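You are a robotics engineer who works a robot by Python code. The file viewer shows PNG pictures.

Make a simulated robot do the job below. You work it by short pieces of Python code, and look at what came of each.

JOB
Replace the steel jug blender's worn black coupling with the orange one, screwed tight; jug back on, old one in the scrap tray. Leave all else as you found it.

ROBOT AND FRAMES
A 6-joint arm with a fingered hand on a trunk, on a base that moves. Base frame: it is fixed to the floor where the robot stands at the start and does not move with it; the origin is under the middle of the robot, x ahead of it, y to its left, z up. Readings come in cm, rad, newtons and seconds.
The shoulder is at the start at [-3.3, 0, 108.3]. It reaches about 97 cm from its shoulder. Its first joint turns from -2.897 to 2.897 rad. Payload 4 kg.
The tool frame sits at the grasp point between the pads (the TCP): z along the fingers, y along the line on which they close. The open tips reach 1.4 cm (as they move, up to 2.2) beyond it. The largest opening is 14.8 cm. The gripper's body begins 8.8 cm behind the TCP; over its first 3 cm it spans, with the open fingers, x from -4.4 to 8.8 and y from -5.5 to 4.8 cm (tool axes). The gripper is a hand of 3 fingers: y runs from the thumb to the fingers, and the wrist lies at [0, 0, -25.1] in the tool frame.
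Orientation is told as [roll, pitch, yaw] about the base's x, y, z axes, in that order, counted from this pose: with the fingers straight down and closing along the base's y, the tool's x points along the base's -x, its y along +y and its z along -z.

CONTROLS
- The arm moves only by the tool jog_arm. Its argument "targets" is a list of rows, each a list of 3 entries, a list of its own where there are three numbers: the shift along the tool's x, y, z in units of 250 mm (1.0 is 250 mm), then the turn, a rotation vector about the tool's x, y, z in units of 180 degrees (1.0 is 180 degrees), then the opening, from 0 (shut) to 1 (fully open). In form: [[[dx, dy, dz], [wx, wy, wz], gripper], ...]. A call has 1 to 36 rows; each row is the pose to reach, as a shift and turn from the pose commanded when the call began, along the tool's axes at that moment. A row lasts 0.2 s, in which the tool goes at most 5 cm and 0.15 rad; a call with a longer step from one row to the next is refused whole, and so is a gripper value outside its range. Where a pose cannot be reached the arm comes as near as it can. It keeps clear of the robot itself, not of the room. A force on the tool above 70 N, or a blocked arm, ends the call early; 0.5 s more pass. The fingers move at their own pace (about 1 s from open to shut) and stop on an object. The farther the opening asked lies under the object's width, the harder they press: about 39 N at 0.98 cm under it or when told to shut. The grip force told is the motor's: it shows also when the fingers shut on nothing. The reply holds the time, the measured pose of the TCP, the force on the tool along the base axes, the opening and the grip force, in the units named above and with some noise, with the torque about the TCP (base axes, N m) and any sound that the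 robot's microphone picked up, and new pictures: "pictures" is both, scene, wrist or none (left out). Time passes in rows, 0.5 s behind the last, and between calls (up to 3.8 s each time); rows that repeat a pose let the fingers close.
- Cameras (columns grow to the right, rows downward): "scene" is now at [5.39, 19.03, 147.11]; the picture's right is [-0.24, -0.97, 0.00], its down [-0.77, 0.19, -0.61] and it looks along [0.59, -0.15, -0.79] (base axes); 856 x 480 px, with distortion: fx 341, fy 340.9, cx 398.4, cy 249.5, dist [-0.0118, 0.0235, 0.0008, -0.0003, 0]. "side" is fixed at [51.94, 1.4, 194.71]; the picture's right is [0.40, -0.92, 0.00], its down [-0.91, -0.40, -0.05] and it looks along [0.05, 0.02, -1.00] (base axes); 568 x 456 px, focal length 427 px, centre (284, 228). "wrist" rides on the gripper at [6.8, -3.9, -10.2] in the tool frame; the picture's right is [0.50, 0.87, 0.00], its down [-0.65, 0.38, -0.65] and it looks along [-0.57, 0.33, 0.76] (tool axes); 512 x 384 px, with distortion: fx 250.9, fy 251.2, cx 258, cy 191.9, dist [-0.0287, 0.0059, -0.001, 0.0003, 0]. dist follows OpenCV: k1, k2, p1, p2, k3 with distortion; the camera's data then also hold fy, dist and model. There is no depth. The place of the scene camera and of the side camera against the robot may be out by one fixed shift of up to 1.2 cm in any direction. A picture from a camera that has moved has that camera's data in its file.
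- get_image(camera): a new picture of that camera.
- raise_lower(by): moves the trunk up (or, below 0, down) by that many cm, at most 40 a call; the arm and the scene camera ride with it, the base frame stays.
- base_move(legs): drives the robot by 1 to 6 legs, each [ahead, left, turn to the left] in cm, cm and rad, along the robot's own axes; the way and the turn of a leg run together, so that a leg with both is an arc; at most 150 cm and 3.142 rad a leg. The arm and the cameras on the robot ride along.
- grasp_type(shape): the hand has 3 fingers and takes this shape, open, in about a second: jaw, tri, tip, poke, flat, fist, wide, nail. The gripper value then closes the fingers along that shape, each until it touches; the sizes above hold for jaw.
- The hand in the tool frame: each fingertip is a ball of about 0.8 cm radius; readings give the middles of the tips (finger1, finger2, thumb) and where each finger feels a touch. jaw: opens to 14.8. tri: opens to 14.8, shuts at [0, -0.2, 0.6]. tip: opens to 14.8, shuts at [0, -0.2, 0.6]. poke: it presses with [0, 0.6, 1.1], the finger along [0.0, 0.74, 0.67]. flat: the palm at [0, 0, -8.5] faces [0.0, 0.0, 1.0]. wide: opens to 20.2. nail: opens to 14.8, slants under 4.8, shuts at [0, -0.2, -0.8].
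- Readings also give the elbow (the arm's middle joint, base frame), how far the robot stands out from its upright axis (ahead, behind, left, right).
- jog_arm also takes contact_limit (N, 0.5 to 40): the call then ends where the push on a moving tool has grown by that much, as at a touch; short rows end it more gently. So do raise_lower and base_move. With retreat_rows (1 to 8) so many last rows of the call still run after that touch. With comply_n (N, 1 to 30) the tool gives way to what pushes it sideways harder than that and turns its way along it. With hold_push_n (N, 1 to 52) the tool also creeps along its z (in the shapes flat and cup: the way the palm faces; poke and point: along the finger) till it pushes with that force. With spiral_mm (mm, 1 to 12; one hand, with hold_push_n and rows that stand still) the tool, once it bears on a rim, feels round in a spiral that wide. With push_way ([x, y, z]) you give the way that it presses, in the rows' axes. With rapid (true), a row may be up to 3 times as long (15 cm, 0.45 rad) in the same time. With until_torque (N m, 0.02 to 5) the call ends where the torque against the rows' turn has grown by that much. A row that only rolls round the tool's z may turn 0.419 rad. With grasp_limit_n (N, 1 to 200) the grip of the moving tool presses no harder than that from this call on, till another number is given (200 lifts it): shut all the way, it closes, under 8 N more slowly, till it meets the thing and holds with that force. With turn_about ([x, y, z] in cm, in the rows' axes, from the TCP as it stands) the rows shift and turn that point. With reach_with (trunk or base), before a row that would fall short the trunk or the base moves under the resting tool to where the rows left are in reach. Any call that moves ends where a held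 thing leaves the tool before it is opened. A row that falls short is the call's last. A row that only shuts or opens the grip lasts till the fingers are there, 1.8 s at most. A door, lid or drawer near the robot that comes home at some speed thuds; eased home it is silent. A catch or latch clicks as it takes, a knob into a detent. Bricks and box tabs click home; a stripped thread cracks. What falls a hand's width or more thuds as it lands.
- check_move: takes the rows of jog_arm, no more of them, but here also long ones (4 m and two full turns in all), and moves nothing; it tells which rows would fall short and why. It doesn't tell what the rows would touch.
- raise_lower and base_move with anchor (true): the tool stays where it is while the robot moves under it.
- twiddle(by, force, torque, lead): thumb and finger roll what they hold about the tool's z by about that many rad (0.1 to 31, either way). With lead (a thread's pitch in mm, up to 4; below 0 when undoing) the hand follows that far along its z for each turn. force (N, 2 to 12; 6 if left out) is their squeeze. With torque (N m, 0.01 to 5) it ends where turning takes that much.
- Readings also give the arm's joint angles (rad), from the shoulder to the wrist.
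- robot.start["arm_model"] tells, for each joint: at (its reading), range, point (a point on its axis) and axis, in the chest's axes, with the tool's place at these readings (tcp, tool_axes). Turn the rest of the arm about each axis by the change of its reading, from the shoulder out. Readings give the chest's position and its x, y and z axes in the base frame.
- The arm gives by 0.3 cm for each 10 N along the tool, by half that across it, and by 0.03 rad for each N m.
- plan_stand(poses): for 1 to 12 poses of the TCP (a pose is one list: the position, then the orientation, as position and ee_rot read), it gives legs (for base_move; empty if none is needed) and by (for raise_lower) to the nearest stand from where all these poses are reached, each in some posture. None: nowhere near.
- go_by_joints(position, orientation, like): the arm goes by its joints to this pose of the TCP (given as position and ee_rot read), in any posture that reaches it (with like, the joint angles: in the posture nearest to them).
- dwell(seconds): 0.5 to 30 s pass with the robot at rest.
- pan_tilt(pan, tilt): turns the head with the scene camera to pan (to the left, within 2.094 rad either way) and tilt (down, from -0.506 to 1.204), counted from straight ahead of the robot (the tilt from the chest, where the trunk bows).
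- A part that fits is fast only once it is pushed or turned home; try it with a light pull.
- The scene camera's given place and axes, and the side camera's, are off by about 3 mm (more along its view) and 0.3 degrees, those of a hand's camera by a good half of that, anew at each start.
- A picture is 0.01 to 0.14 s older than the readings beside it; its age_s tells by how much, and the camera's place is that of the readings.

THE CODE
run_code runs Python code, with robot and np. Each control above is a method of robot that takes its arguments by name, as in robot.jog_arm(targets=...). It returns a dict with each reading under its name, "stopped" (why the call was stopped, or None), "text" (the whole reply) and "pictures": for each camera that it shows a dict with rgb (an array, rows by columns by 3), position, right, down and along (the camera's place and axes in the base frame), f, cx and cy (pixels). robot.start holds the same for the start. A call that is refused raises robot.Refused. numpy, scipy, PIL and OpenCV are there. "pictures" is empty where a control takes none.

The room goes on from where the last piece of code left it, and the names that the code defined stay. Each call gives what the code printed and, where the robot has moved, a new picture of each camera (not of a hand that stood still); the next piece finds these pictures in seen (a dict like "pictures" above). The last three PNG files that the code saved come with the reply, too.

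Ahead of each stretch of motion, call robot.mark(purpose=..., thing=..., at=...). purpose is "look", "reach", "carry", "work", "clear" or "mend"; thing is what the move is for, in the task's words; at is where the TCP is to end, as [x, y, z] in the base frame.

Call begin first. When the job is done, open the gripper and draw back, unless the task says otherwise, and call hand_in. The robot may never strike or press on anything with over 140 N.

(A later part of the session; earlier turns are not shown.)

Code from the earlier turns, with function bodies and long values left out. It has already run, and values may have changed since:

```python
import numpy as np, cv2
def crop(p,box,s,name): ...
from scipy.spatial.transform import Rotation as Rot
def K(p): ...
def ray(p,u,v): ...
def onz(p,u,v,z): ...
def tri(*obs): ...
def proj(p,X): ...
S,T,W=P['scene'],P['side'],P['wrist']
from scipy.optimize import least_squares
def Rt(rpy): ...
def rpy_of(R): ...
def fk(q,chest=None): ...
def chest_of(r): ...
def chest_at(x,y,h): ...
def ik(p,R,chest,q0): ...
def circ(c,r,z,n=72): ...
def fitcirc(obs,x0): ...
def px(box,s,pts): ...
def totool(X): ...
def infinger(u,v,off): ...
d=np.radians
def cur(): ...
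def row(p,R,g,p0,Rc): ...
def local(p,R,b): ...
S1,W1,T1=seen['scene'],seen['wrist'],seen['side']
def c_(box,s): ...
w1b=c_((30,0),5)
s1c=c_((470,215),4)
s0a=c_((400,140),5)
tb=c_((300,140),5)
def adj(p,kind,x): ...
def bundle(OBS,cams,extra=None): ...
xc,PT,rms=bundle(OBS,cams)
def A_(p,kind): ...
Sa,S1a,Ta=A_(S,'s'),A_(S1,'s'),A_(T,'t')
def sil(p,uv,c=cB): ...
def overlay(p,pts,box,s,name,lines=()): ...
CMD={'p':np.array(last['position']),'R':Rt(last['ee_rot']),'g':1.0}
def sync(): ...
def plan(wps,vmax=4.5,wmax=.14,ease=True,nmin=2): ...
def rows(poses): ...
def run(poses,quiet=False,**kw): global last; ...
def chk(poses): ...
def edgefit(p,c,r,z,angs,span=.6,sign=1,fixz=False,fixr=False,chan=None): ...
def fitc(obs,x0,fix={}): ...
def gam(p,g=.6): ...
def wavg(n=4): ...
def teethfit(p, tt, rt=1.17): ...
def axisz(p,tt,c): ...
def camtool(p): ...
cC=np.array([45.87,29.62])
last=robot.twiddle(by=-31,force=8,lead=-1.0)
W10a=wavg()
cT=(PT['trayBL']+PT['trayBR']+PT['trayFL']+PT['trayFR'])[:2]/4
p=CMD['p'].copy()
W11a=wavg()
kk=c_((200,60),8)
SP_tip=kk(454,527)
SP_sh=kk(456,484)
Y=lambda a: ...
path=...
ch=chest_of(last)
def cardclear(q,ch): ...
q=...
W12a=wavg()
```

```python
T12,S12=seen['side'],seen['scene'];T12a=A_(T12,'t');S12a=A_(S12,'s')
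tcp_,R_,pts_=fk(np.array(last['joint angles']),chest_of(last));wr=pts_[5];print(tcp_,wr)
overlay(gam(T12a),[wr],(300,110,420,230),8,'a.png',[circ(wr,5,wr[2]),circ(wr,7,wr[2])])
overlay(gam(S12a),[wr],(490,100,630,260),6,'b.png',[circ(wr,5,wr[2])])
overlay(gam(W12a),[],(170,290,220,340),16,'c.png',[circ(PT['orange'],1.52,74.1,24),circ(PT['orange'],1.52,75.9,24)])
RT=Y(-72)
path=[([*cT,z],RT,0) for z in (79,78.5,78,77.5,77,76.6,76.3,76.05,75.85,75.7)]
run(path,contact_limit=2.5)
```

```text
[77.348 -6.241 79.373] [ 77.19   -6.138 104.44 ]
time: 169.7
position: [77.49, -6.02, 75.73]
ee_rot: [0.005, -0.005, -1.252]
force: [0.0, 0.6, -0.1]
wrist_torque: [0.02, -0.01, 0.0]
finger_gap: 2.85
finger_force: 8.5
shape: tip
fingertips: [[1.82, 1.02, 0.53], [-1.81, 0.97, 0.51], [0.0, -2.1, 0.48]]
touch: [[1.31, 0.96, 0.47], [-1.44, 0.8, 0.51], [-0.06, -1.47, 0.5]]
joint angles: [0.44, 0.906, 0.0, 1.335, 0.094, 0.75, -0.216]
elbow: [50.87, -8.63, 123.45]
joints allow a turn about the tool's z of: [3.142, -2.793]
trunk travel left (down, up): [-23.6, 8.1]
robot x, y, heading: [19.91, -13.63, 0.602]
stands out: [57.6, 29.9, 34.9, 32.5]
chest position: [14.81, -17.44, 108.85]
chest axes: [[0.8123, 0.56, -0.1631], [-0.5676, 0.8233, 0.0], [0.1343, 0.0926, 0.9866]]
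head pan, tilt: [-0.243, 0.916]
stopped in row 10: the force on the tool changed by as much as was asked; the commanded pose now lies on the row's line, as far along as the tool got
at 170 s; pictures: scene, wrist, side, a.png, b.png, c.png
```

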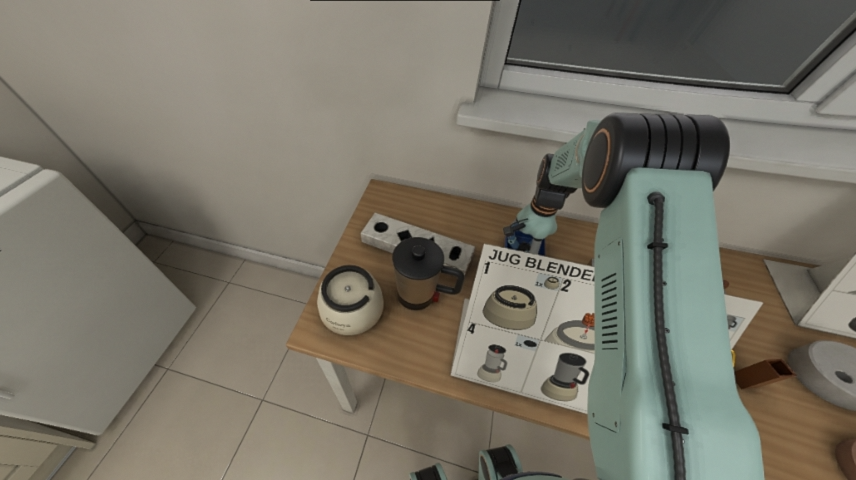

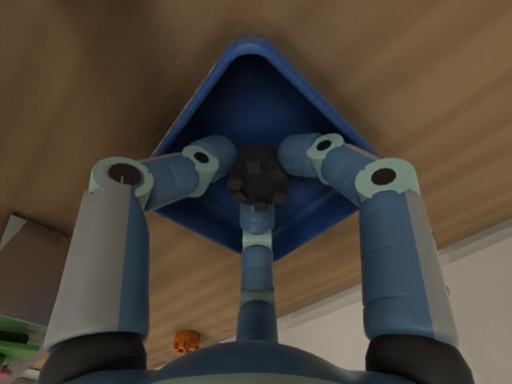

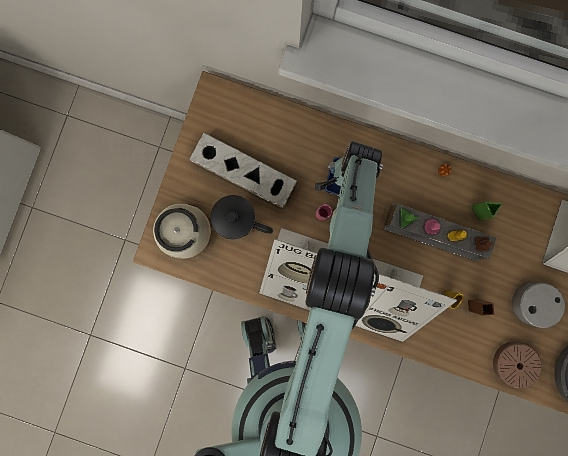

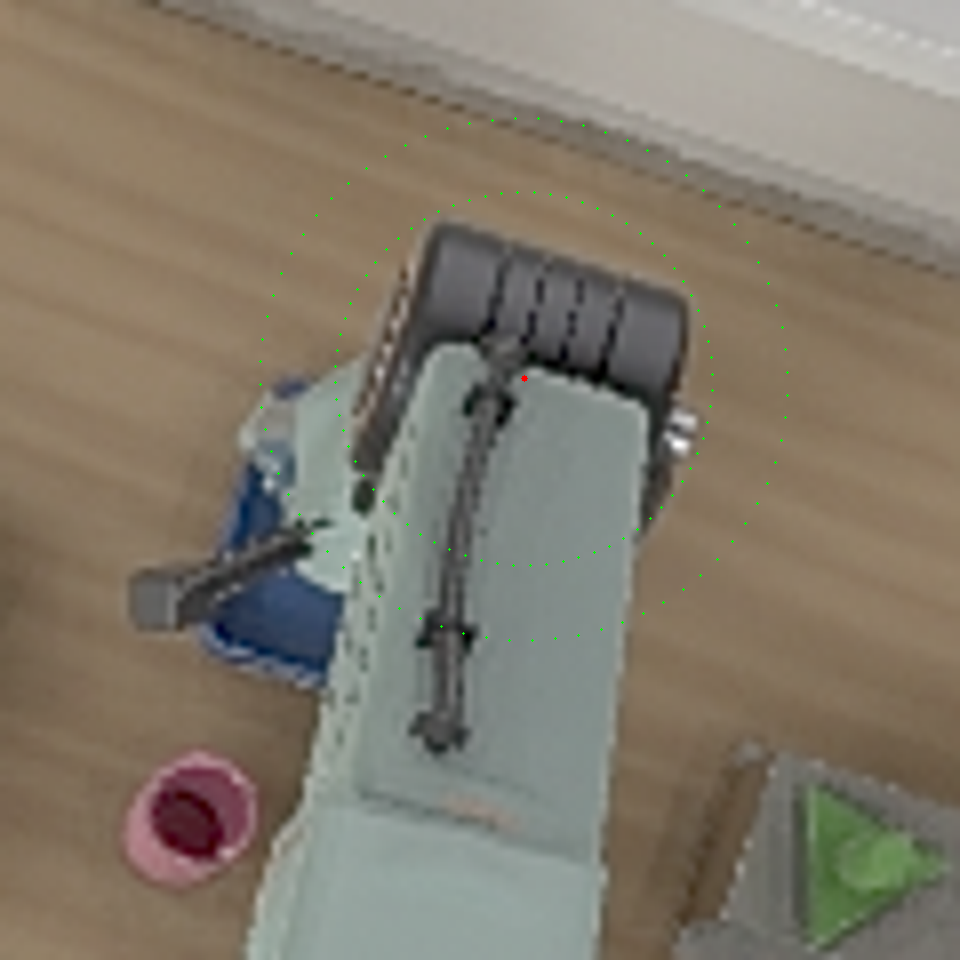

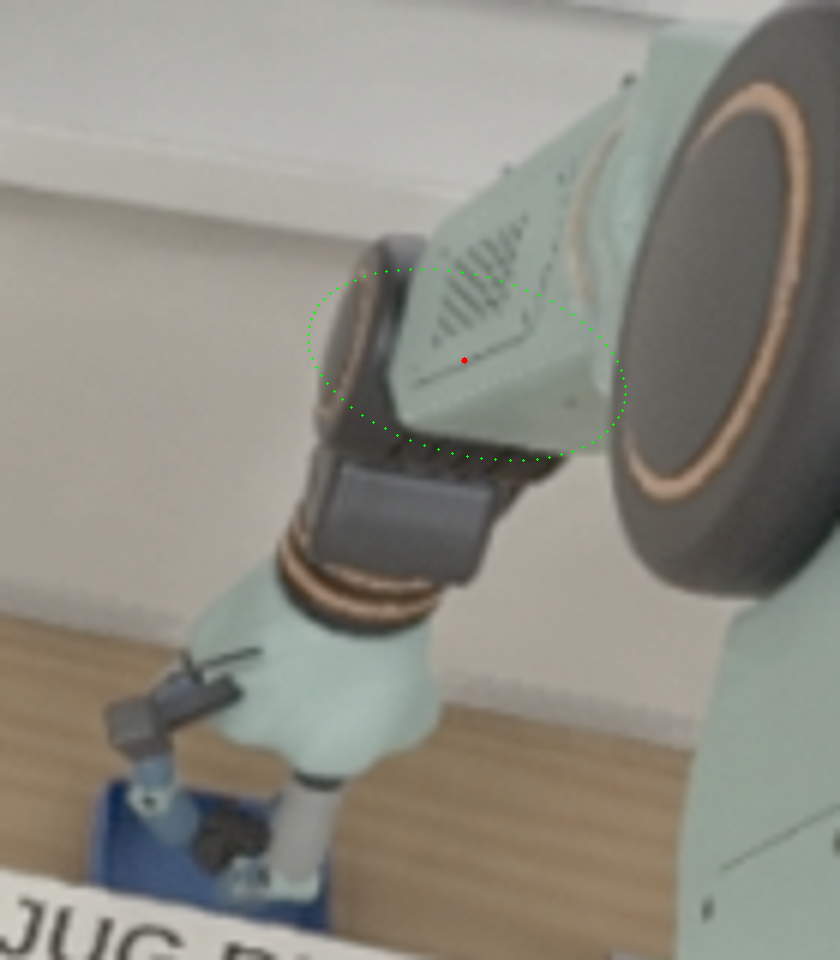

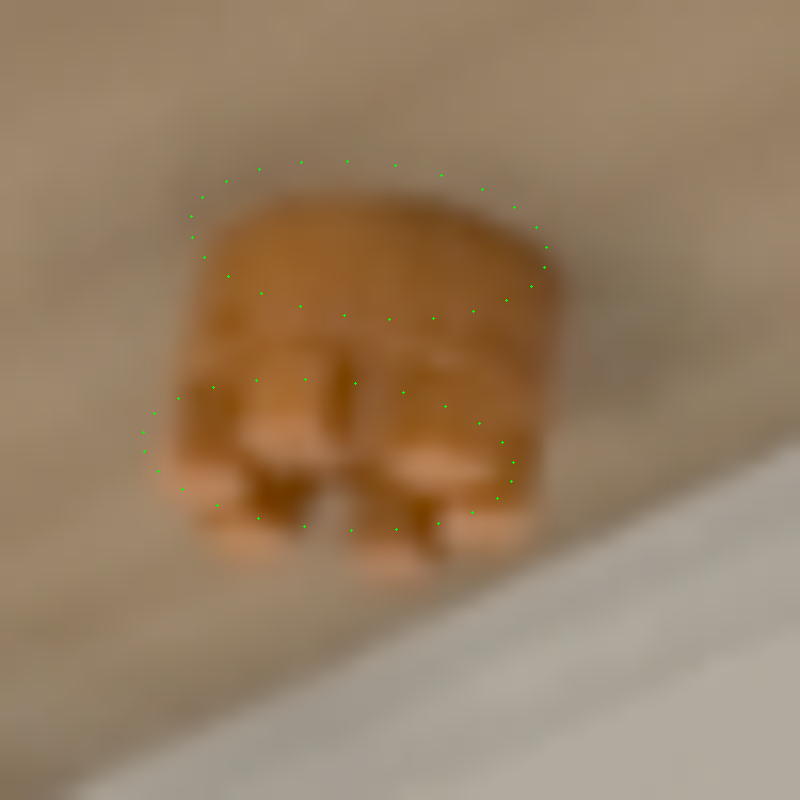

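```python
W13a=wavg()
ko=c_((170,290),16)
print('orange top',tri((W12a,*ko(355,505)),(A_(W1,'w'),*w1b(140,305)),(Ta,*tb(728,148))))
for z in (75.8,76.0): print(onz(W12a,*ko(355,505),z))
print('sill',tri((Sa,300+88/4,405/4),(Ta,260+76/4,272/4),(S1a,457.5,113)),tri((Sa,300+100/4,441/4),(Ta,260+78/4,293/4),(S1a,457.5,124)))
sl=np.array([onz(Ta,260+u/4,v/4,102.5) for u,v in [(76,272),(500,415),(900,555),(1228,665)]]);print(sl)
crop(gam(T),(375,150,510,270),8,'a.png')
print('rack top corners',tri((A_(W1,'w'),*w1b(640,404)),(Ta,*tb(481,322))),tri((A_(W1,'w'),*w1b(786,297)),(Ta,*tb(452,428))))
print('rack far',onz(Ta,*tb(978,488),80))
print('green',tri((Sa,*s0a(680,20)),(Ta,*tb(967,338)),(S1a,*s1c(925,152))),onz(Ta,*tb(862,328),74.1),onz(Ta,*tb(897,398),74.1))
```

```text
orange top (array([ 90.963, -30.269,  76.232]), [0.23, 0.09, 0.16])
[ 91.895 -31.259  75.8  ]
[ 91.599 -30.821  76.   ]
sill (array([ 88.136,  18.868, 102.984]), [0.15, 0.13, 0.23]) (array([ 88.071,  18.584, 100.433]), [0.06, 0.04, 0.02])
[[ 88.327  18.823 102.5  ]
 [ 90.304  -5.59  102.5  ]
 [ 91.892 -28.502 102.5  ]
 [ 93.426 -47.027 102.5  ]]
rack top corners (array([ 75.542, -20.787,  80.849]), [0.19, 0.19]) (array([ 69.588, -21.411,  81.295]), [0.11, 0.11])
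rack far [ 78.018 -48.6    80.   ]
green (array([ 84.448, -43.939,  82.641]), [0.19, 0.02, 0.18]) [ 85.097 -41.794  74.1  ] [ 82.224 -45.104  74.1  ]
at 170 s; pictures: a.png
```

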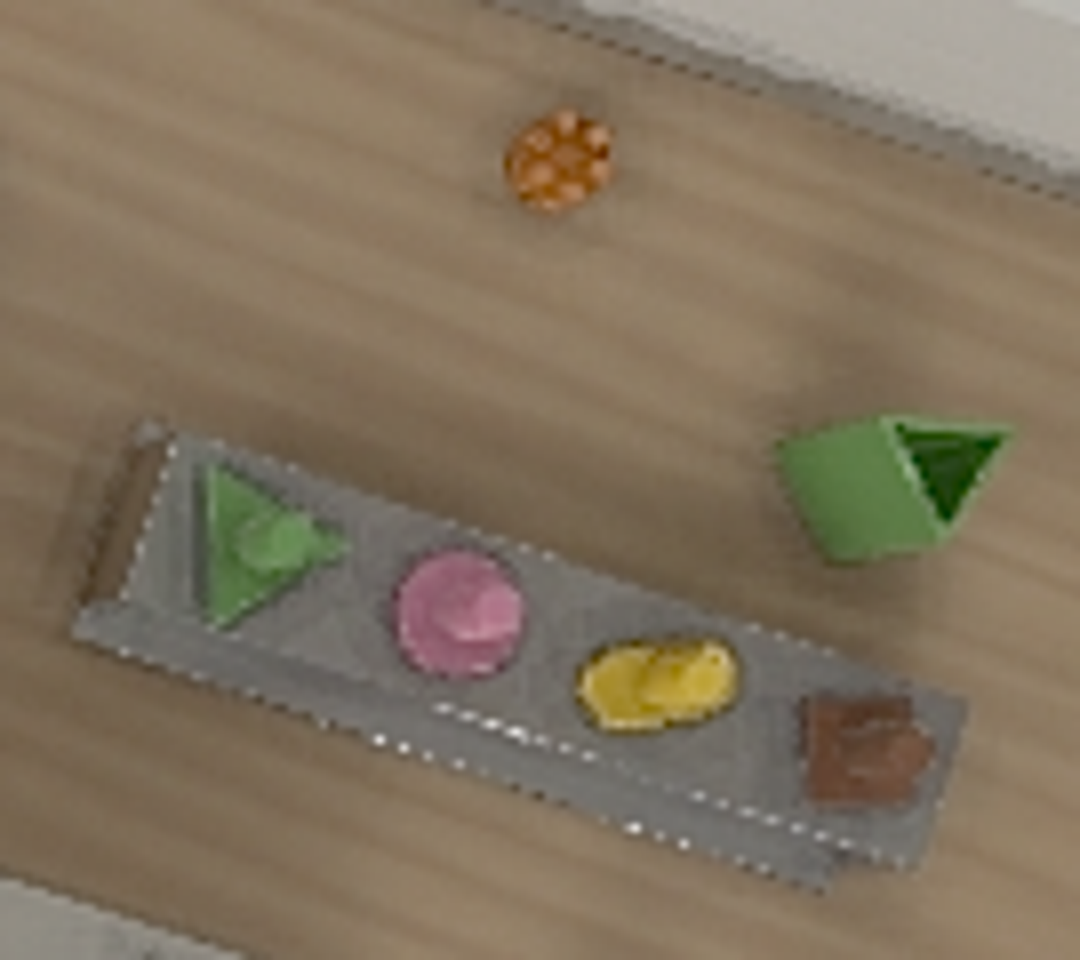

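```python
nW=np.array([np.cos(d(4.4)),np.sin(d(4.4)),0]);tW=np.array([-nW[1],nW[0],0])
def lean(a,yaw=-85.6): return Rot.from_rotvec(-d(a)*tW).as_matrix()@Y(yaw)
cO=np.array([91.1,-30.4])
def sillclear(q,ch):
    tcp,R,pts=fk(q,ch)
    qq=q.copy();qq[5]+=.01;ax=Rot.from_matrix(fk(qq,ch)[1]@R.T).as_rotvec();ax/=np.linalg.norm(ax)
    e1=R[:,2];e2=np.cross(ax,e1);a=np.linspace(0,2*np.pi,36)
    P_=np.concatenate([pts[5]+s*ax+3.6*(np.outer(np.cos(a),e1)+np.outer(np.sin(a),e2)) for s in (-3.8,3.8)])
    for z_,r_ in ((-19,4.3),(-15,3.5),(-11,5)):
        P_=np.r_[P_,tcp+z_*R[:,2]+r_*(np.outer(np.cos(a),R[:,0])+np.outer(np.sin(a),R[:,1]))]
    dx=np.maximum(-(P_-np.array([91.9,-28.5,0]))@nW,0);dz=np.maximum(np.maximum(100.2-P_[:,2],P_[:,2]-103),0)
    return round(float(np.hypot(dx,dz).min()),1)
sync();CMD['R']=RT;CMD['g']=2.85/14.8
p=CMD['p'].copy()
R13=lean(13)
pre=np.r_[cO,75.9]-4.0*R13[:,2]
rel=[(p,RT,.235),(p+[0,0,.1],RT,.245)]
CMDs=dict(CMD);CMD['p']=p+[0,0,.1];CMD['g']=.245
path=plan([(p+[0,0,3.5],RT,.245),([81,-13,83],lean(4,-76),.3),([87.5,-25.5,82.5],lean(11,-84),.32),(pre,R13,.32)],vmax=3.5)
CMD.update(CMDs)
path=rel+path
ch=chest_of(last);q=np.array(last['joint angles'])
for p_,R_,g_ in path+[(np.r_[cO,75.9],R13,0),(np.r_[cO,75.5]-5.8*nW,lean(0),0)]:
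    q,e=ik(np.array(p_),R_,ch,q);print(np.array(p_),round(e,2),cardclear(q,ch),sillclear(q,ch),q[3].round(2))
print(robot.check_move(targets=rows(path+[(np.r_[cO,75.9],R13,0),(np.r_[cO,75.5]-5.8*nW,lean(0),0)]))['text'])
```

```text
[77.49 -6.02 75.73] 0.0 {'upper': 22.4, 'fore': 14.9, 'hand': 22.8} 9.0 1.32
[77.49 -6.02 75.83] 0.0 {'upper': 22.4, 'fore': 15.0, 'hand': 22.8} 9.0 1.32
[77.49  -6.02  77.566] 0.0 {'upper': 23.5, 'fore': 16.0, 'hand': 22.8} 9.0 1.33
[77.742 -6.525 80.351] 0.0 {'upper': 24.9, 'fore': 17.6, 'hand': 22.9} 8.3 1.34
[79.077 -9.191 82.084] 0.0 {'upper': 25.5, 'fore': 18.6, 'hand': 23.5} 7.6 1.33
[ 80.587 -12.187  82.941] 0.0 {'upper': 25.5, 'fore': 19.2, 'hand': 24.2} 6.9 1.3
[ 82.165 -15.277  82.984] 0.0 {'upper': 25.0, 'fore': 19.2, 'hand': 24.9} 6.2 1.26
[ 83.755 -18.362  82.912] 0.0 {'upper': 24.3, 'fore': 19.0, 'hand': 25.5} 5.4 1.22
[ 85.356 -21.439  82.781] 0.0 {'upper': 23.3, 'fore': 18.6, 'hand': 26.1} 4.7 1.15
[ 86.971 -24.506  82.583] 0.0 {'upper': 22.0, 'fore': 17.9, 'hand': 26.8} 3.9 1.07
[ 88.56  -27.47   81.853] 0.0 {'upper': 20.0, 'fore': 16.7, 'hand': 27.4} 2.9 0.97
[ 89.64  -29.447  80.551] 0.0 {'upper': 17.9, 'fore': 15.1, 'hand': 27.6} 2.3 0.87
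[ 90.203 -30.469  79.797] 0.0 {'upper': 16.5, 'fore': 14.0, 'hand': 27.8} 2.1 0.81
[ 91.1 -30.4  75.9] 0.0 {'upper': 12.3, 'fore': 10.4, 'hand': 28.5} 1.8 0.69
[ 85.317 -30.845  75.5  ] 0.0 {'upper': 12.8, 'fore': 10.8, 'hand': 28.3} 2.1 0.71
every row is in reach
fingertips at the last pose, as now bent (base frame): [[86.2, -29.0, 75.1], [86.5, -32.5, 75.2], [83.3, -31.0, 75.1]]
at 170 s; pictures: scene, wrist, side
```

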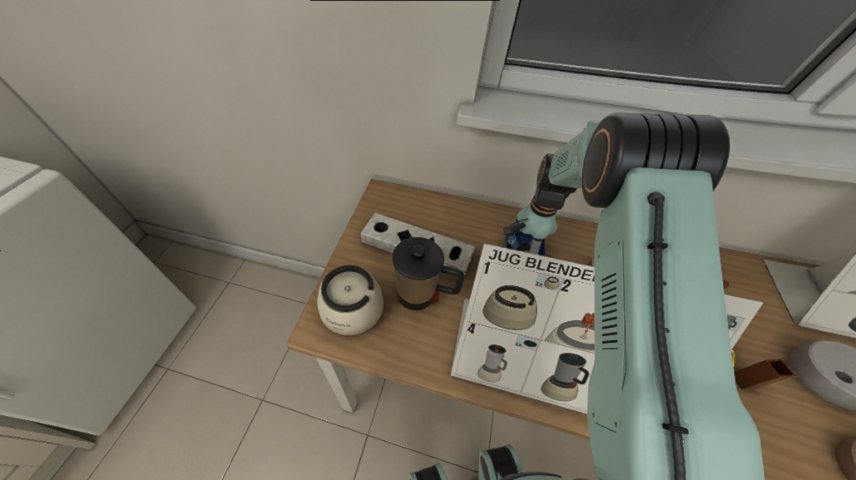

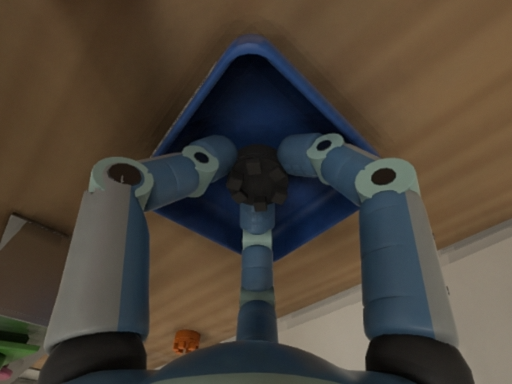

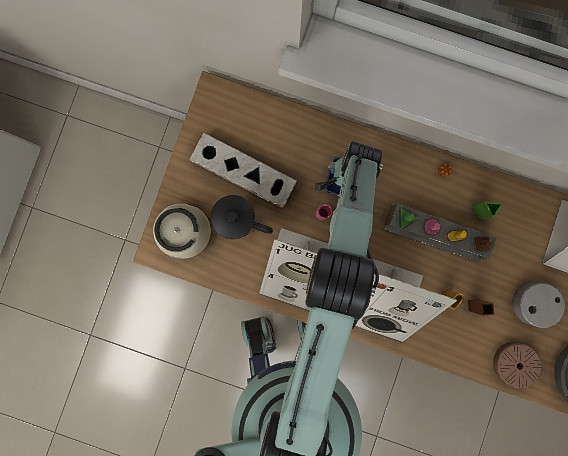

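```python
robot.mark(purpose="clear",thing="worn black coupling",at=[float(p[0]),float(p[1]),80.3])
run(path[:4],quiet=True);print(last['position'],last['finger_gap'],last['force'],last.get('heard'),last.get('touch'))
robot.mark(purpose="reach",thing="orange coupling",at=[*cO,75.9])
run(path[4:])
W14a=wavg()
overlay(gam(W14a,.6),[],(190,70,330,230),6,'c.png',[circ(cO,1.52,74.1,24),circ(cO,1.52,76.1,24)])
```

```text
[77.54, -6.65, 80.51] 3.74 [0.0, -0.6, -0.4] None None
time: 173.8
position: [90.42, -30.54, 79.91]
ee_rot: [0.232, -0.001, -1.492]
force: [-0.2, 0.2, -0.1]
wrist_torque: [0.01, -0.01, -0.02]
finger_gap: 4.65
finger_force: 0.0
shape: tip
fingertips: [[2.67, 1.59, 0.66], [-2.67, 1.52, 0.62], [0.04, -3.1, 0.53]]
joint angles: [0.827, 1.134, 0.0, 0.798, 0.239, 0.888, -0.412]
elbow: [53.52, -22.61, 116.64]
joints allow a turn about the tool's z of: [3.316, -2.618]
trunk travel left (down, up): [-23.6, 8.1]
robot x, y, heading: [19.91, -13.63, 0.602]
stands out: [54.1, 29.9, 34.9, 60.3]
chest position: [14.81, -17.43, 108.85]
chest axes: [[0.8123, 0.56, -0.1632], [-0.5676, 0.8233, 0.0], [0.1343, 0.0926, 0.9866]]
head pan, tilt: [-0.243, 0.916]
at 174 s; pictures: scene, wrist, side, c.png
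```

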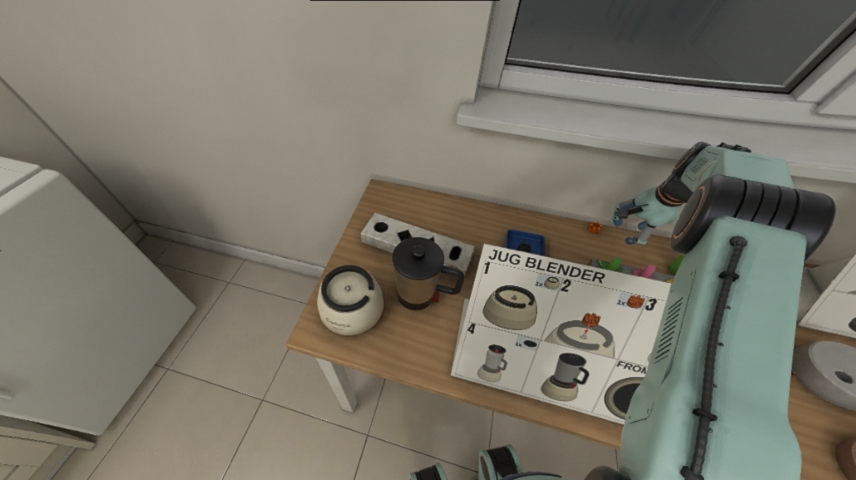

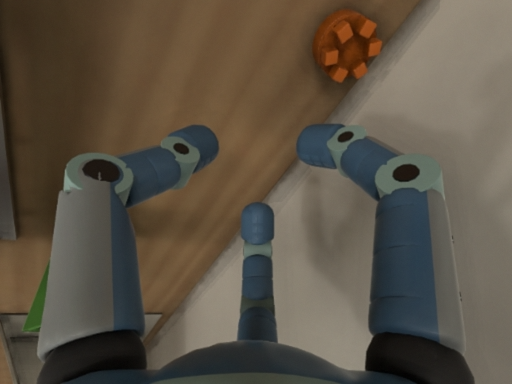

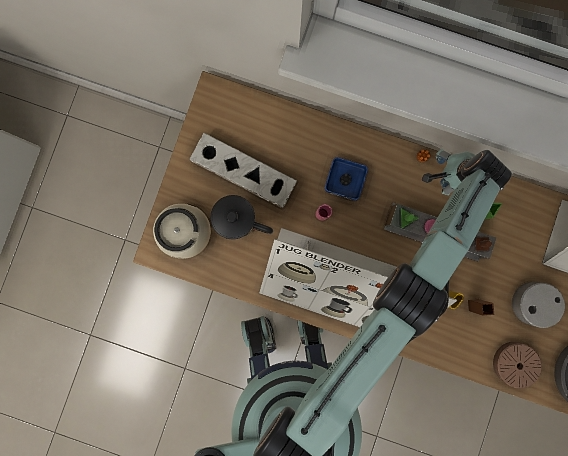

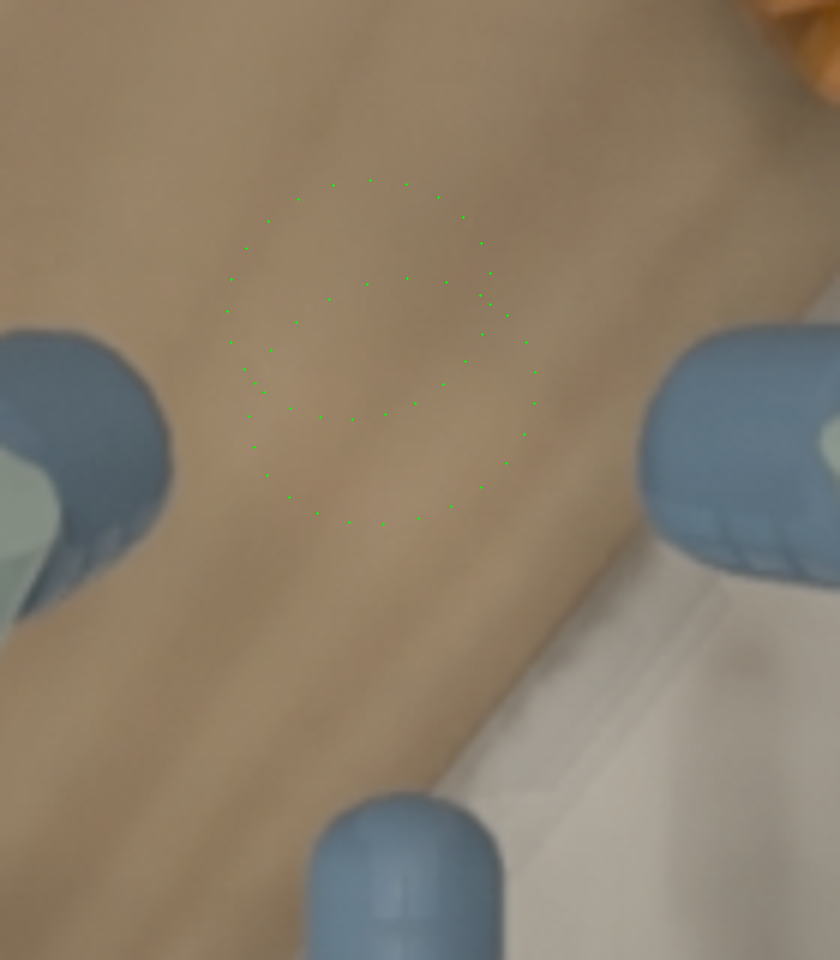

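```python
T14,S14=robot.get_image(camera='side')['pictures']['side'],robot.get_image(camera='scene')['pictures']['scene']
T14a,S14a=A_(T14,'t'),A_(S14,'s')
def orange_c(p,box):
    im=p['rgb'][box[1]:box[3],box[0]:box[2]].astype(float)
    m=(im[...,0]>1.9*im[...,1]*.9)&(im[...,0]>3*im[...,2])&(im[...,0]>60)
    ys,xs=np.nonzero(m);return xs.mean()+box[0]+.5,ys.mean()+box[1]+.5,len(xs)
a=orange_c(T14,(410,140,440,170));b=orange_c(S14,(580,215,610,240));c=orange_c(W14a,(300,0,400,100));print(a,b,c,orange_c(seen['side'],(410,140,440,170)))
X,e=tri((T14a,*a[:2]),(S14a,*b[:2]),(W14a,*c[:2]));print(X,e)
overlay(gam(W14a,.7),[],(300,0,400,100),9,'a.png',[circ(X,1.52,74.1,24),circ(X,1.52,76.1,24)])
overlay(gam(T14a,.7),[],(320,120,520,240),6,'b.png',[circ(X,1.52,76.1,24)])
print('prev',orange_c(T12,(430,155,460,185)),orange_c(T,(430,155,460,185)))
```

```text
(np.float64(420.6595744680851), np.float64(154.75531914893617), 94) (np.float64(591.4553571428571), np.float64(227.08928571428572), 112) (np.float64(340.31919905771497), np.float64(50.042402826855124), 3396) (np.float64(422.9623655913978), np.float64(155.94086021505376), 93)
[ 93.031 -23.205  74.128] [0.53, 0.38, 0.66]
prev (np.float64(444.40384615384613), np.float64(170.2596153846154), 104) (np.float64(444.3686868686869), np.float64(170.2979797979798), 99)
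at 174 s; pictures: a.png, b.png
```

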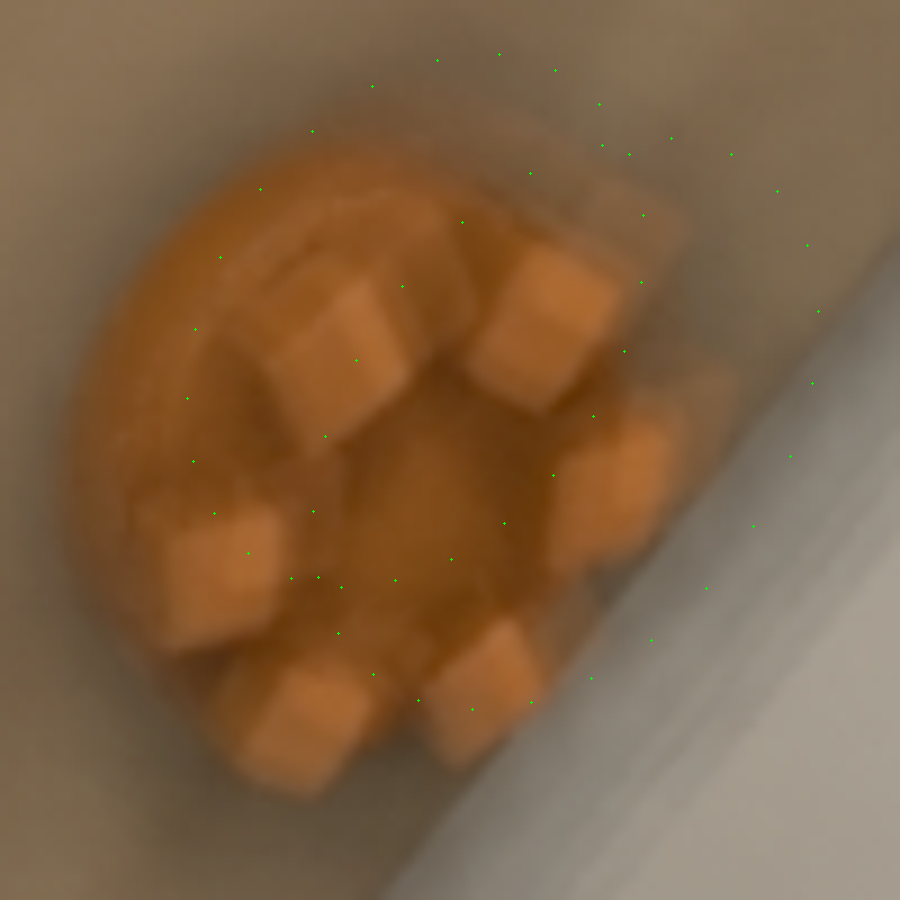

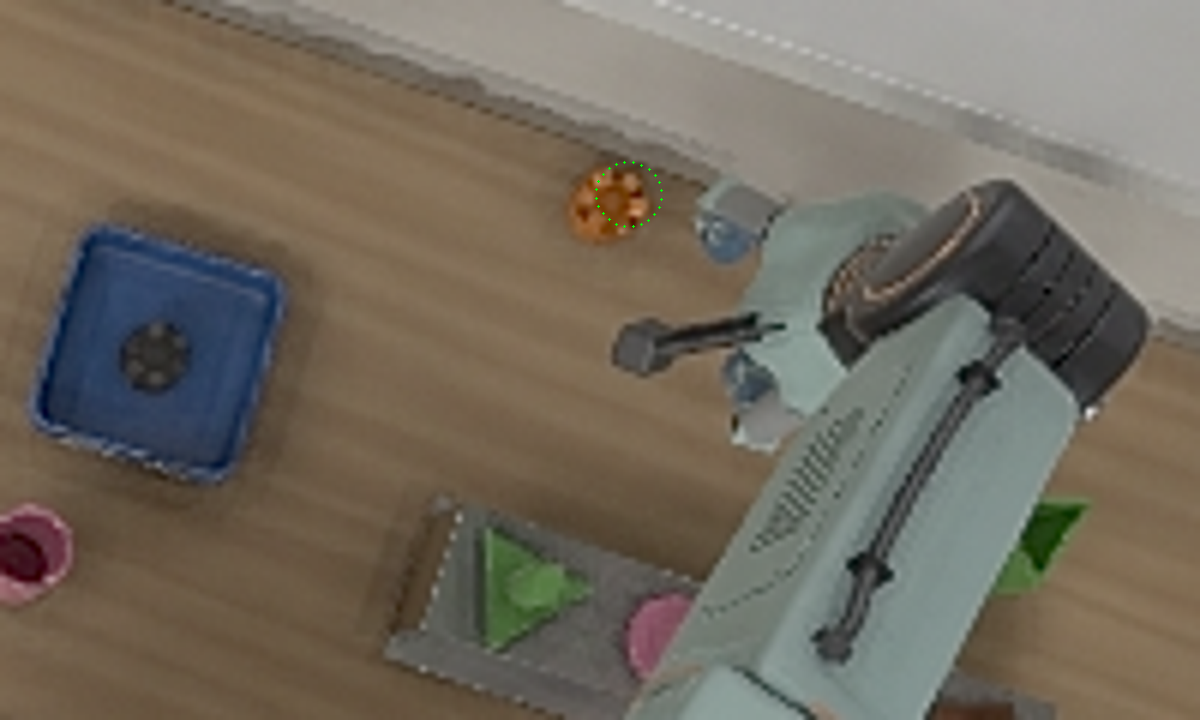

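```python
for i in range(3):
    w=robot.get_image(camera='wrist')['pictures']['wrist'];t_=robot.get_image(camera='side')['pictures']['side'];s_=robot.get_image(camera='scene')['pictures']['scene']
    a=orange_c(t_,(390,130,450,180));b=orange_c(s_,(560,205,620,245));c=orange_c(w,(280,0,460,120));print(np.array(a),np.array(b),np.array(c))
W15a,T15a,S15a=A_(w,'w'),A_(t_,'t'),A_(s_,'s')
X,e=tri((T15a,*a[:2]),(S15a,*b[:2]),(W15a,*c[:2]));print(X,e)
overlay(gam(W15a,.7),[],(300,0,460,120),6,'a.png',[circ(X,1.52,74.1,24),circ(X,1.52,76.1,24)])
overlay(gam(T15a,.7),[],(320,120,520,240),6,'b.png',[circ(X,1.52,76.1,24)])
```

```text
[420.582 154.827  98.   ] [591.446 227.098 112.   ] [ 355.794   34.481 3655.   ]
[420.562 154.792  96.   ] [591.445 227.018 110.   ] [ 355.985   33.435 3235.   ]
[420.617 154.851  94.   ] [591.491 226.986 107.   ] [ 355.743   34.493 3643.   ]
[ 92.522 -22.719  75.003] [0.23, 0.1, 0.3]
at 174 s; pictures: a.png, b.png
```

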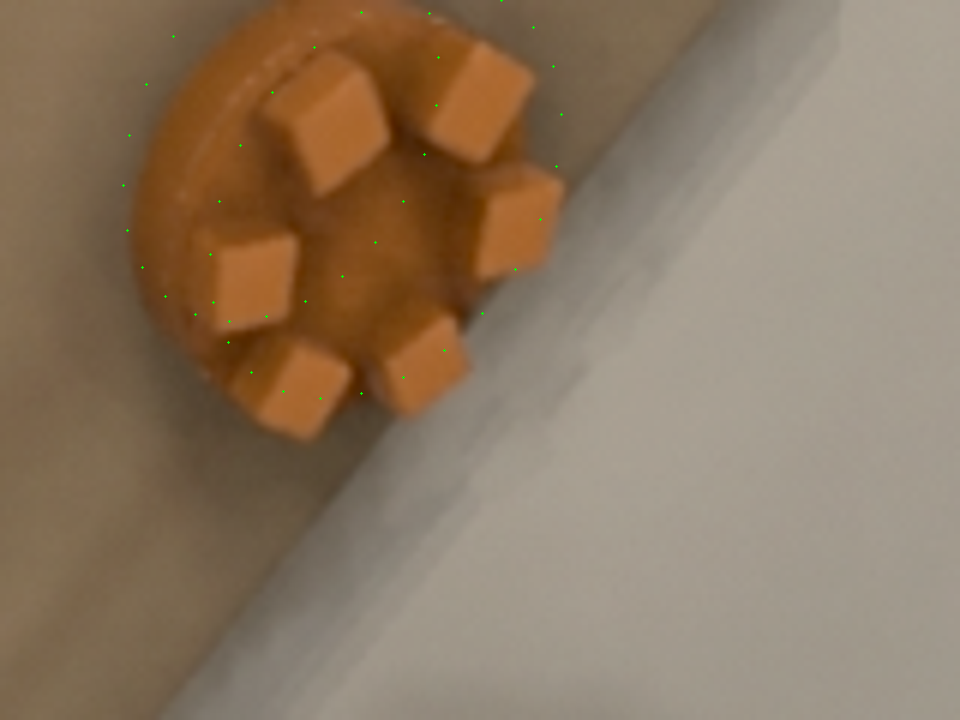

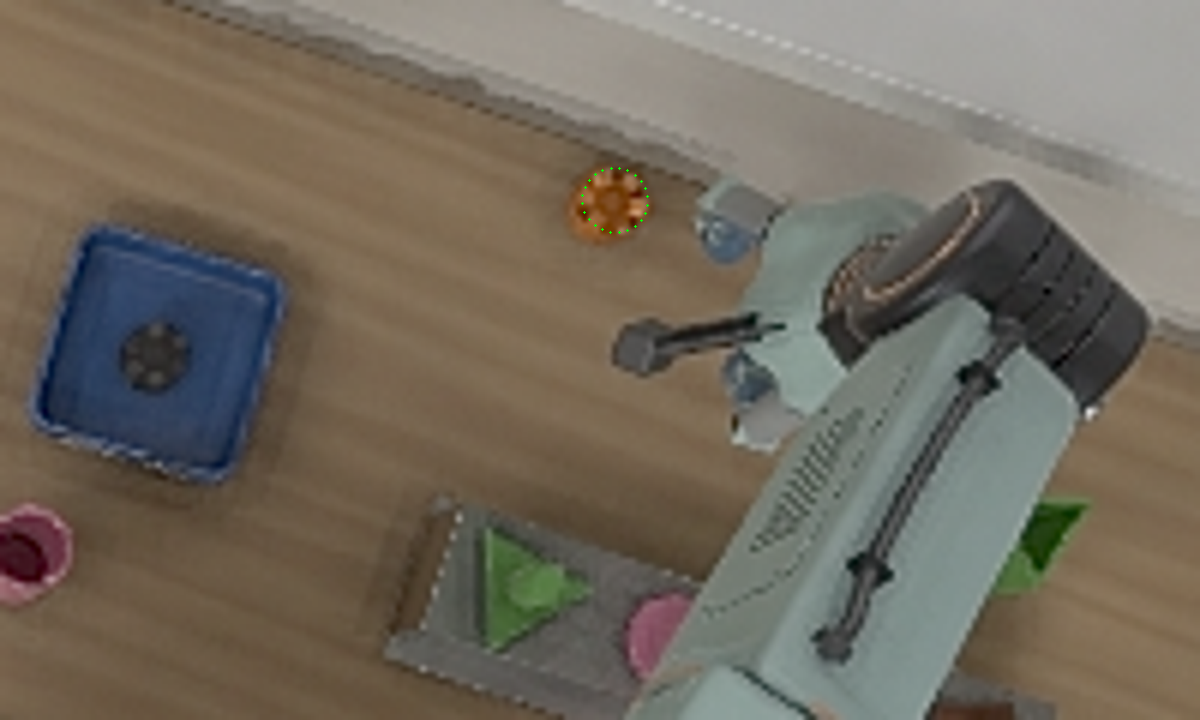

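```python
ko=c_((300,0),6)
tO=[ko(*a) for a in [(342,125),(482,103),(520,225),(425,365),(303,392),(255,283)]]
def teethfit(p,tt,rt=1.17,z0=84.8):
    X=np.array([onz(p,*a,z0) for a in tt]);c=X.mean(0);az=np.arctan2(X[:,1]-c[1],X[:,0]-c[0])
    ph=np.angle(np.mean(np.exp(6j*az)))/6; az=np.round((az-ph)/(np.pi/3))*np.pi/3+ph
    def f(x):
        Y_=np.stack([x[0]+rt*np.cos(az+x[3]),x[1]+rt*np.sin(az+x[3]),np.full(len(az),x[2])],1)
        return (proj(p,Y_)-np.array(tt)).ravel()
    s=least_squares(f,[c[0],c[1],z0,0]);return s.x[:3],np.degrees(ph+s.x[3])%60,np.std(s.fun)
print(teethfit(W15a,tO,z0=76), np.array([onz(W15a,*a,76.2) for a in tO]).mean(0))
cO=np.array([92.55,-22.85])
EP=np.array([0,-.1,.55])
def pose_pinch(c,z,R): return np.r_[c[:2],z]-R@EP
R16=lean(16.5)
pre=pose_pinch(cO,75.8,R16)-3.6*R16[:,2]
CMD['p']=np.array(last['position'])
path=plan([(pre,R16,.30)],vmax=3)
ch=chest_of(last);q=np.array(last['joint angles'])
for p_,R_,g_ in path+[(pose_pinch(cO,75.8,R16),R16,0),(pose_pinch(cO-7.2*nW[:2],75.05,lean(0)),lean(0),0)]:
    q,e=ik(np.array(p_),R_,ch,q);print(np.array(p_),round(e,2),cardclear(q,ch),sillclear(q,ch),q[3].round(2))
robot.mark(purpose="reach",thing="orange coupling",at=[*cO,76.2])
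run(path)
```

```text
(array([ 92.64 , -22.943,  76.381]), np.float64(42.11804717769593), np.float64(0.3068192588963066)) [ 92.768 -22.925  76.2  ]
[ 90.601 -29.228  79.892] 0.0 {'upper': 16.7, 'fore': 14.2, 'hand': 28.1} 1.8 0.82
[ 90.963 -26.605  79.857] 0.0 {'upper': 17.4, 'fore': 14.8, 'hand': 28.2} 1.7 0.88
[ 91.326 -23.982  79.822] 0.0 {'upper': 18.0, 'fore': 15.1, 'hand': 28.2} 1.6 0.92
[ 91.47  -22.933  79.808] 0.0 {'upper': 18.1, 'fore': 15.3, 'hand': 28.3} 1.6 0.93
[ 92.49  -22.855  76.356] 0.0 {'upper': 14.5, 'fore': 12.4, 'hand': 29.1} 1.6 0.82
[ 85.471 -23.395  75.6  ] 0.0 {'upper': 14.6, 'fore': 12.5, 'hand': 29.2} 1.6 0.82
time: 175.2
position: [91.33, -22.82, 79.83]
ee_rot: [0.287, -0.003, -1.495]
force: [0.4, -0.2, 0.3]
wrist_torque: [0.01, 0.02, 0.0]
finger_gap: 4.52
finger_force: 0.0
shape: tip
fingertips: [[2.6, 1.57, 0.62], [-2.58, 1.59, 0.66], [-0.05, -2.93, 0.57]]
joint angles: [0.717, 1.059, 0.0, 0.944, 0.225, 0.742, -0.314]
elbow: [53.2, -18.4, 118.9]
joints allow a turn about the tool's z of: [3.316, -2.618]
trunk travel left (down, up): [-23.6, 8.1]
robot x, y, heading: [19.92, -13.64, 0.602]
stands out: [59.0, 29.9, 34.9, 54.3]
chest position: [14.81, -17.44, 108.85]
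chest axes: [[0.8123, 0.56, -0.1631], [-0.5676, 0.8233, 0.0], [0.1343, 0.0926, 0.9866]]
head pan, tilt: [-0.243, 0.916]
at 175 s; pictures: scene, wrist, side
```

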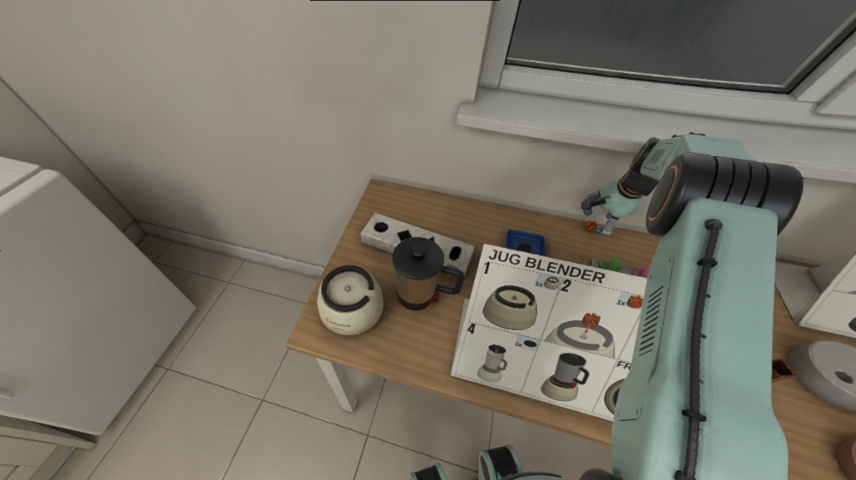

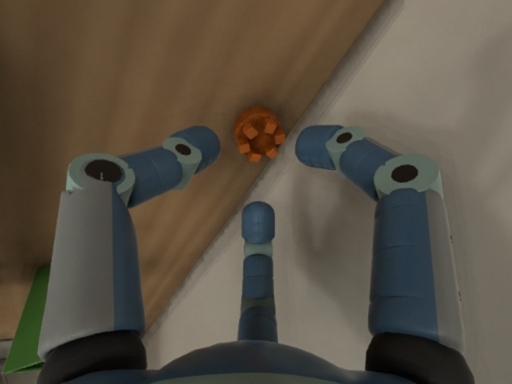

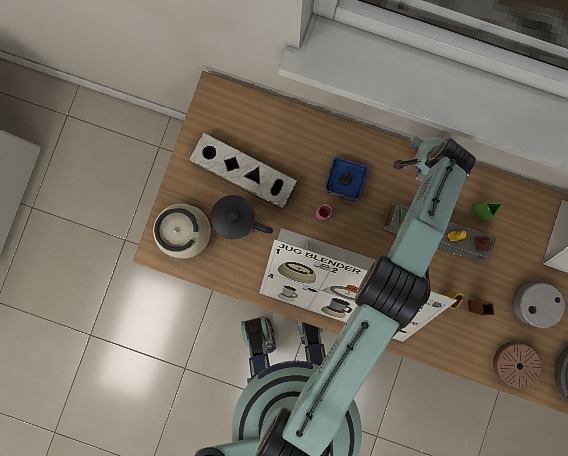

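```python
W16a=wavg()
overlay(gam(W16a,.7),[],(220,95,300,175),12,'a.png',[circ(cO,1.52,74.1,24),circ(cO,1.52,76.2,24)])
```

```text
at 175 s; pictures: a.png
```

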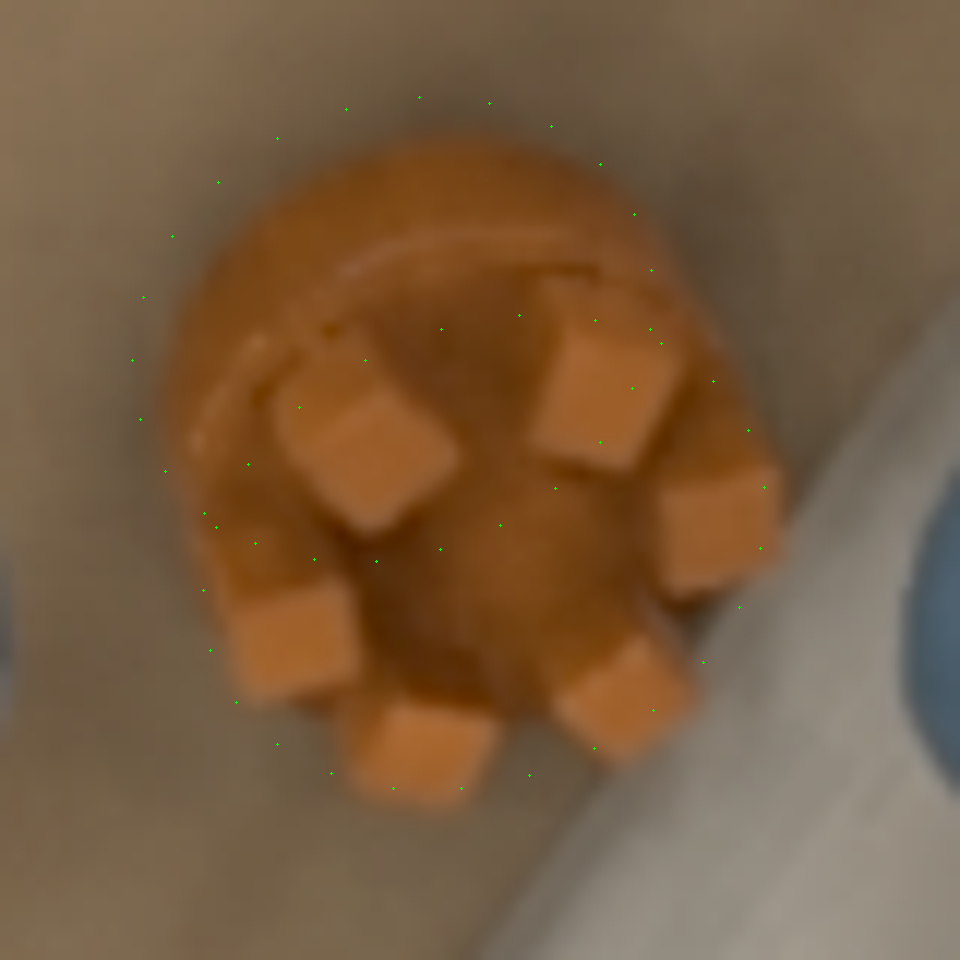

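```python
ko2=c_((220,95),12)
tO2=[ko2(*a) for a in [(380,465),(607,400),(720,528),(628,702),(428,757),(293,642)]]
print(teethfit(W16a,tO2,z0=76))
Xs=np.array([tri((W15a,*a),(W16a,*b))[0] for a,b in zip(tO,tO2)]);print(Xs,Xs.mean(0),np.linalg.norm(Xs-Xs.mean(0),axis=1))
bot=[ko2(*a) for a in [(168,380),(205,275),(290,190),(400,140),(500,140),(600,180)]]
for z in (74.1,74.3,74.5): print(fitc([(W16a,bot)],[92.6,-22.9,z,1.5],{2:z,3:1.52}))
```

```text
(array([ 92.699, -22.869,  76.255]), np.float64(42.37011943352514), np.float64(0.263640314338221))
[[ 91.623 -22.549  76.227]
 [ 92.571 -21.76   76.125]
 [ 93.627 -22.108  76.172]
 [ 93.909 -23.297  76.13 ]
 [ 93.051 -24.089  76.145]
 [ 91.912 -23.73   76.153]] [ 92.782 -22.922  76.159] [1.219 1.182 1.173 1.188 1.197 1.187]
(array([ 92.838, -22.96 ,  74.1  ,   1.52 ]), np.float64(0.0036790811376872234))
(array([ 92.739, -22.887,  74.3  ,   1.52 ]), np.float64(0.003981660771510187))
(array([ 92.639, -22.814,  74.5  ,   1.52 ]), np.float64(0.006173130566342944))
at 175 s; pictures: none, as the robot has not moved
```

```python
cO=np.array([92.75,-22.9])
CMD['p']=np.array(last['position'])
pg=pose_pinch(cO,75.85,R16)
path=plan([(pose_pinch(cO,77.6,R16)-.25*nW,R16,.29),(pose_pinch(cO,76.3,R16),R16,.27),(pg,R16,.232)],vmax=.5,ease=False)
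run(path,contact_limit=3)
W17a=wavg()
overlay(gam(W17a,.7),[],(180,105,340,255),6,'a.png',[circ(cO,1.52,74.2,24),circ(cO,1.52,76.2,24)])
```

```text
time: 177.3
position: [92.68, -22.92, 76.48]
ee_rot: [0.285, -0.001, -1.495]
force: [0.5, 0.1, 0.8]
wrist_torque: [0.0, 0.0, -0.03]
finger_gap: 3.45
finger_force: 0.1
shape: tip
fingertips: [[1.92, 1.1, 0.5], [-2.01, 1.01, 0.52], [-0.04, -2.49, 0.55]]
joint angles: [0.712, 1.175, 0.0, 0.801, 0.218, 0.768, -0.3]
elbow: [54.35, -18.74, 114.75]
joints allow a turn about the tool's z of: [3.316, -2.618]
trunk travel left (down, up): [-23.6, 8.1]
robot x, y, heading: [19.91, -13.63, 0.602]
stands out: [59.6, 29.9, 34.9, 54.8]
chest position: [14.82, -17.43, 108.85]
chest axes: [[0.8123, 0.56, -0.1632], [-0.5676, 0.8233, 0.0], [0.1343, 0.0926, 0.9866]]
head pan, tilt: [-0.243, 0.916]
at 177 s; pictures: scene, wrist, side, a.png
```

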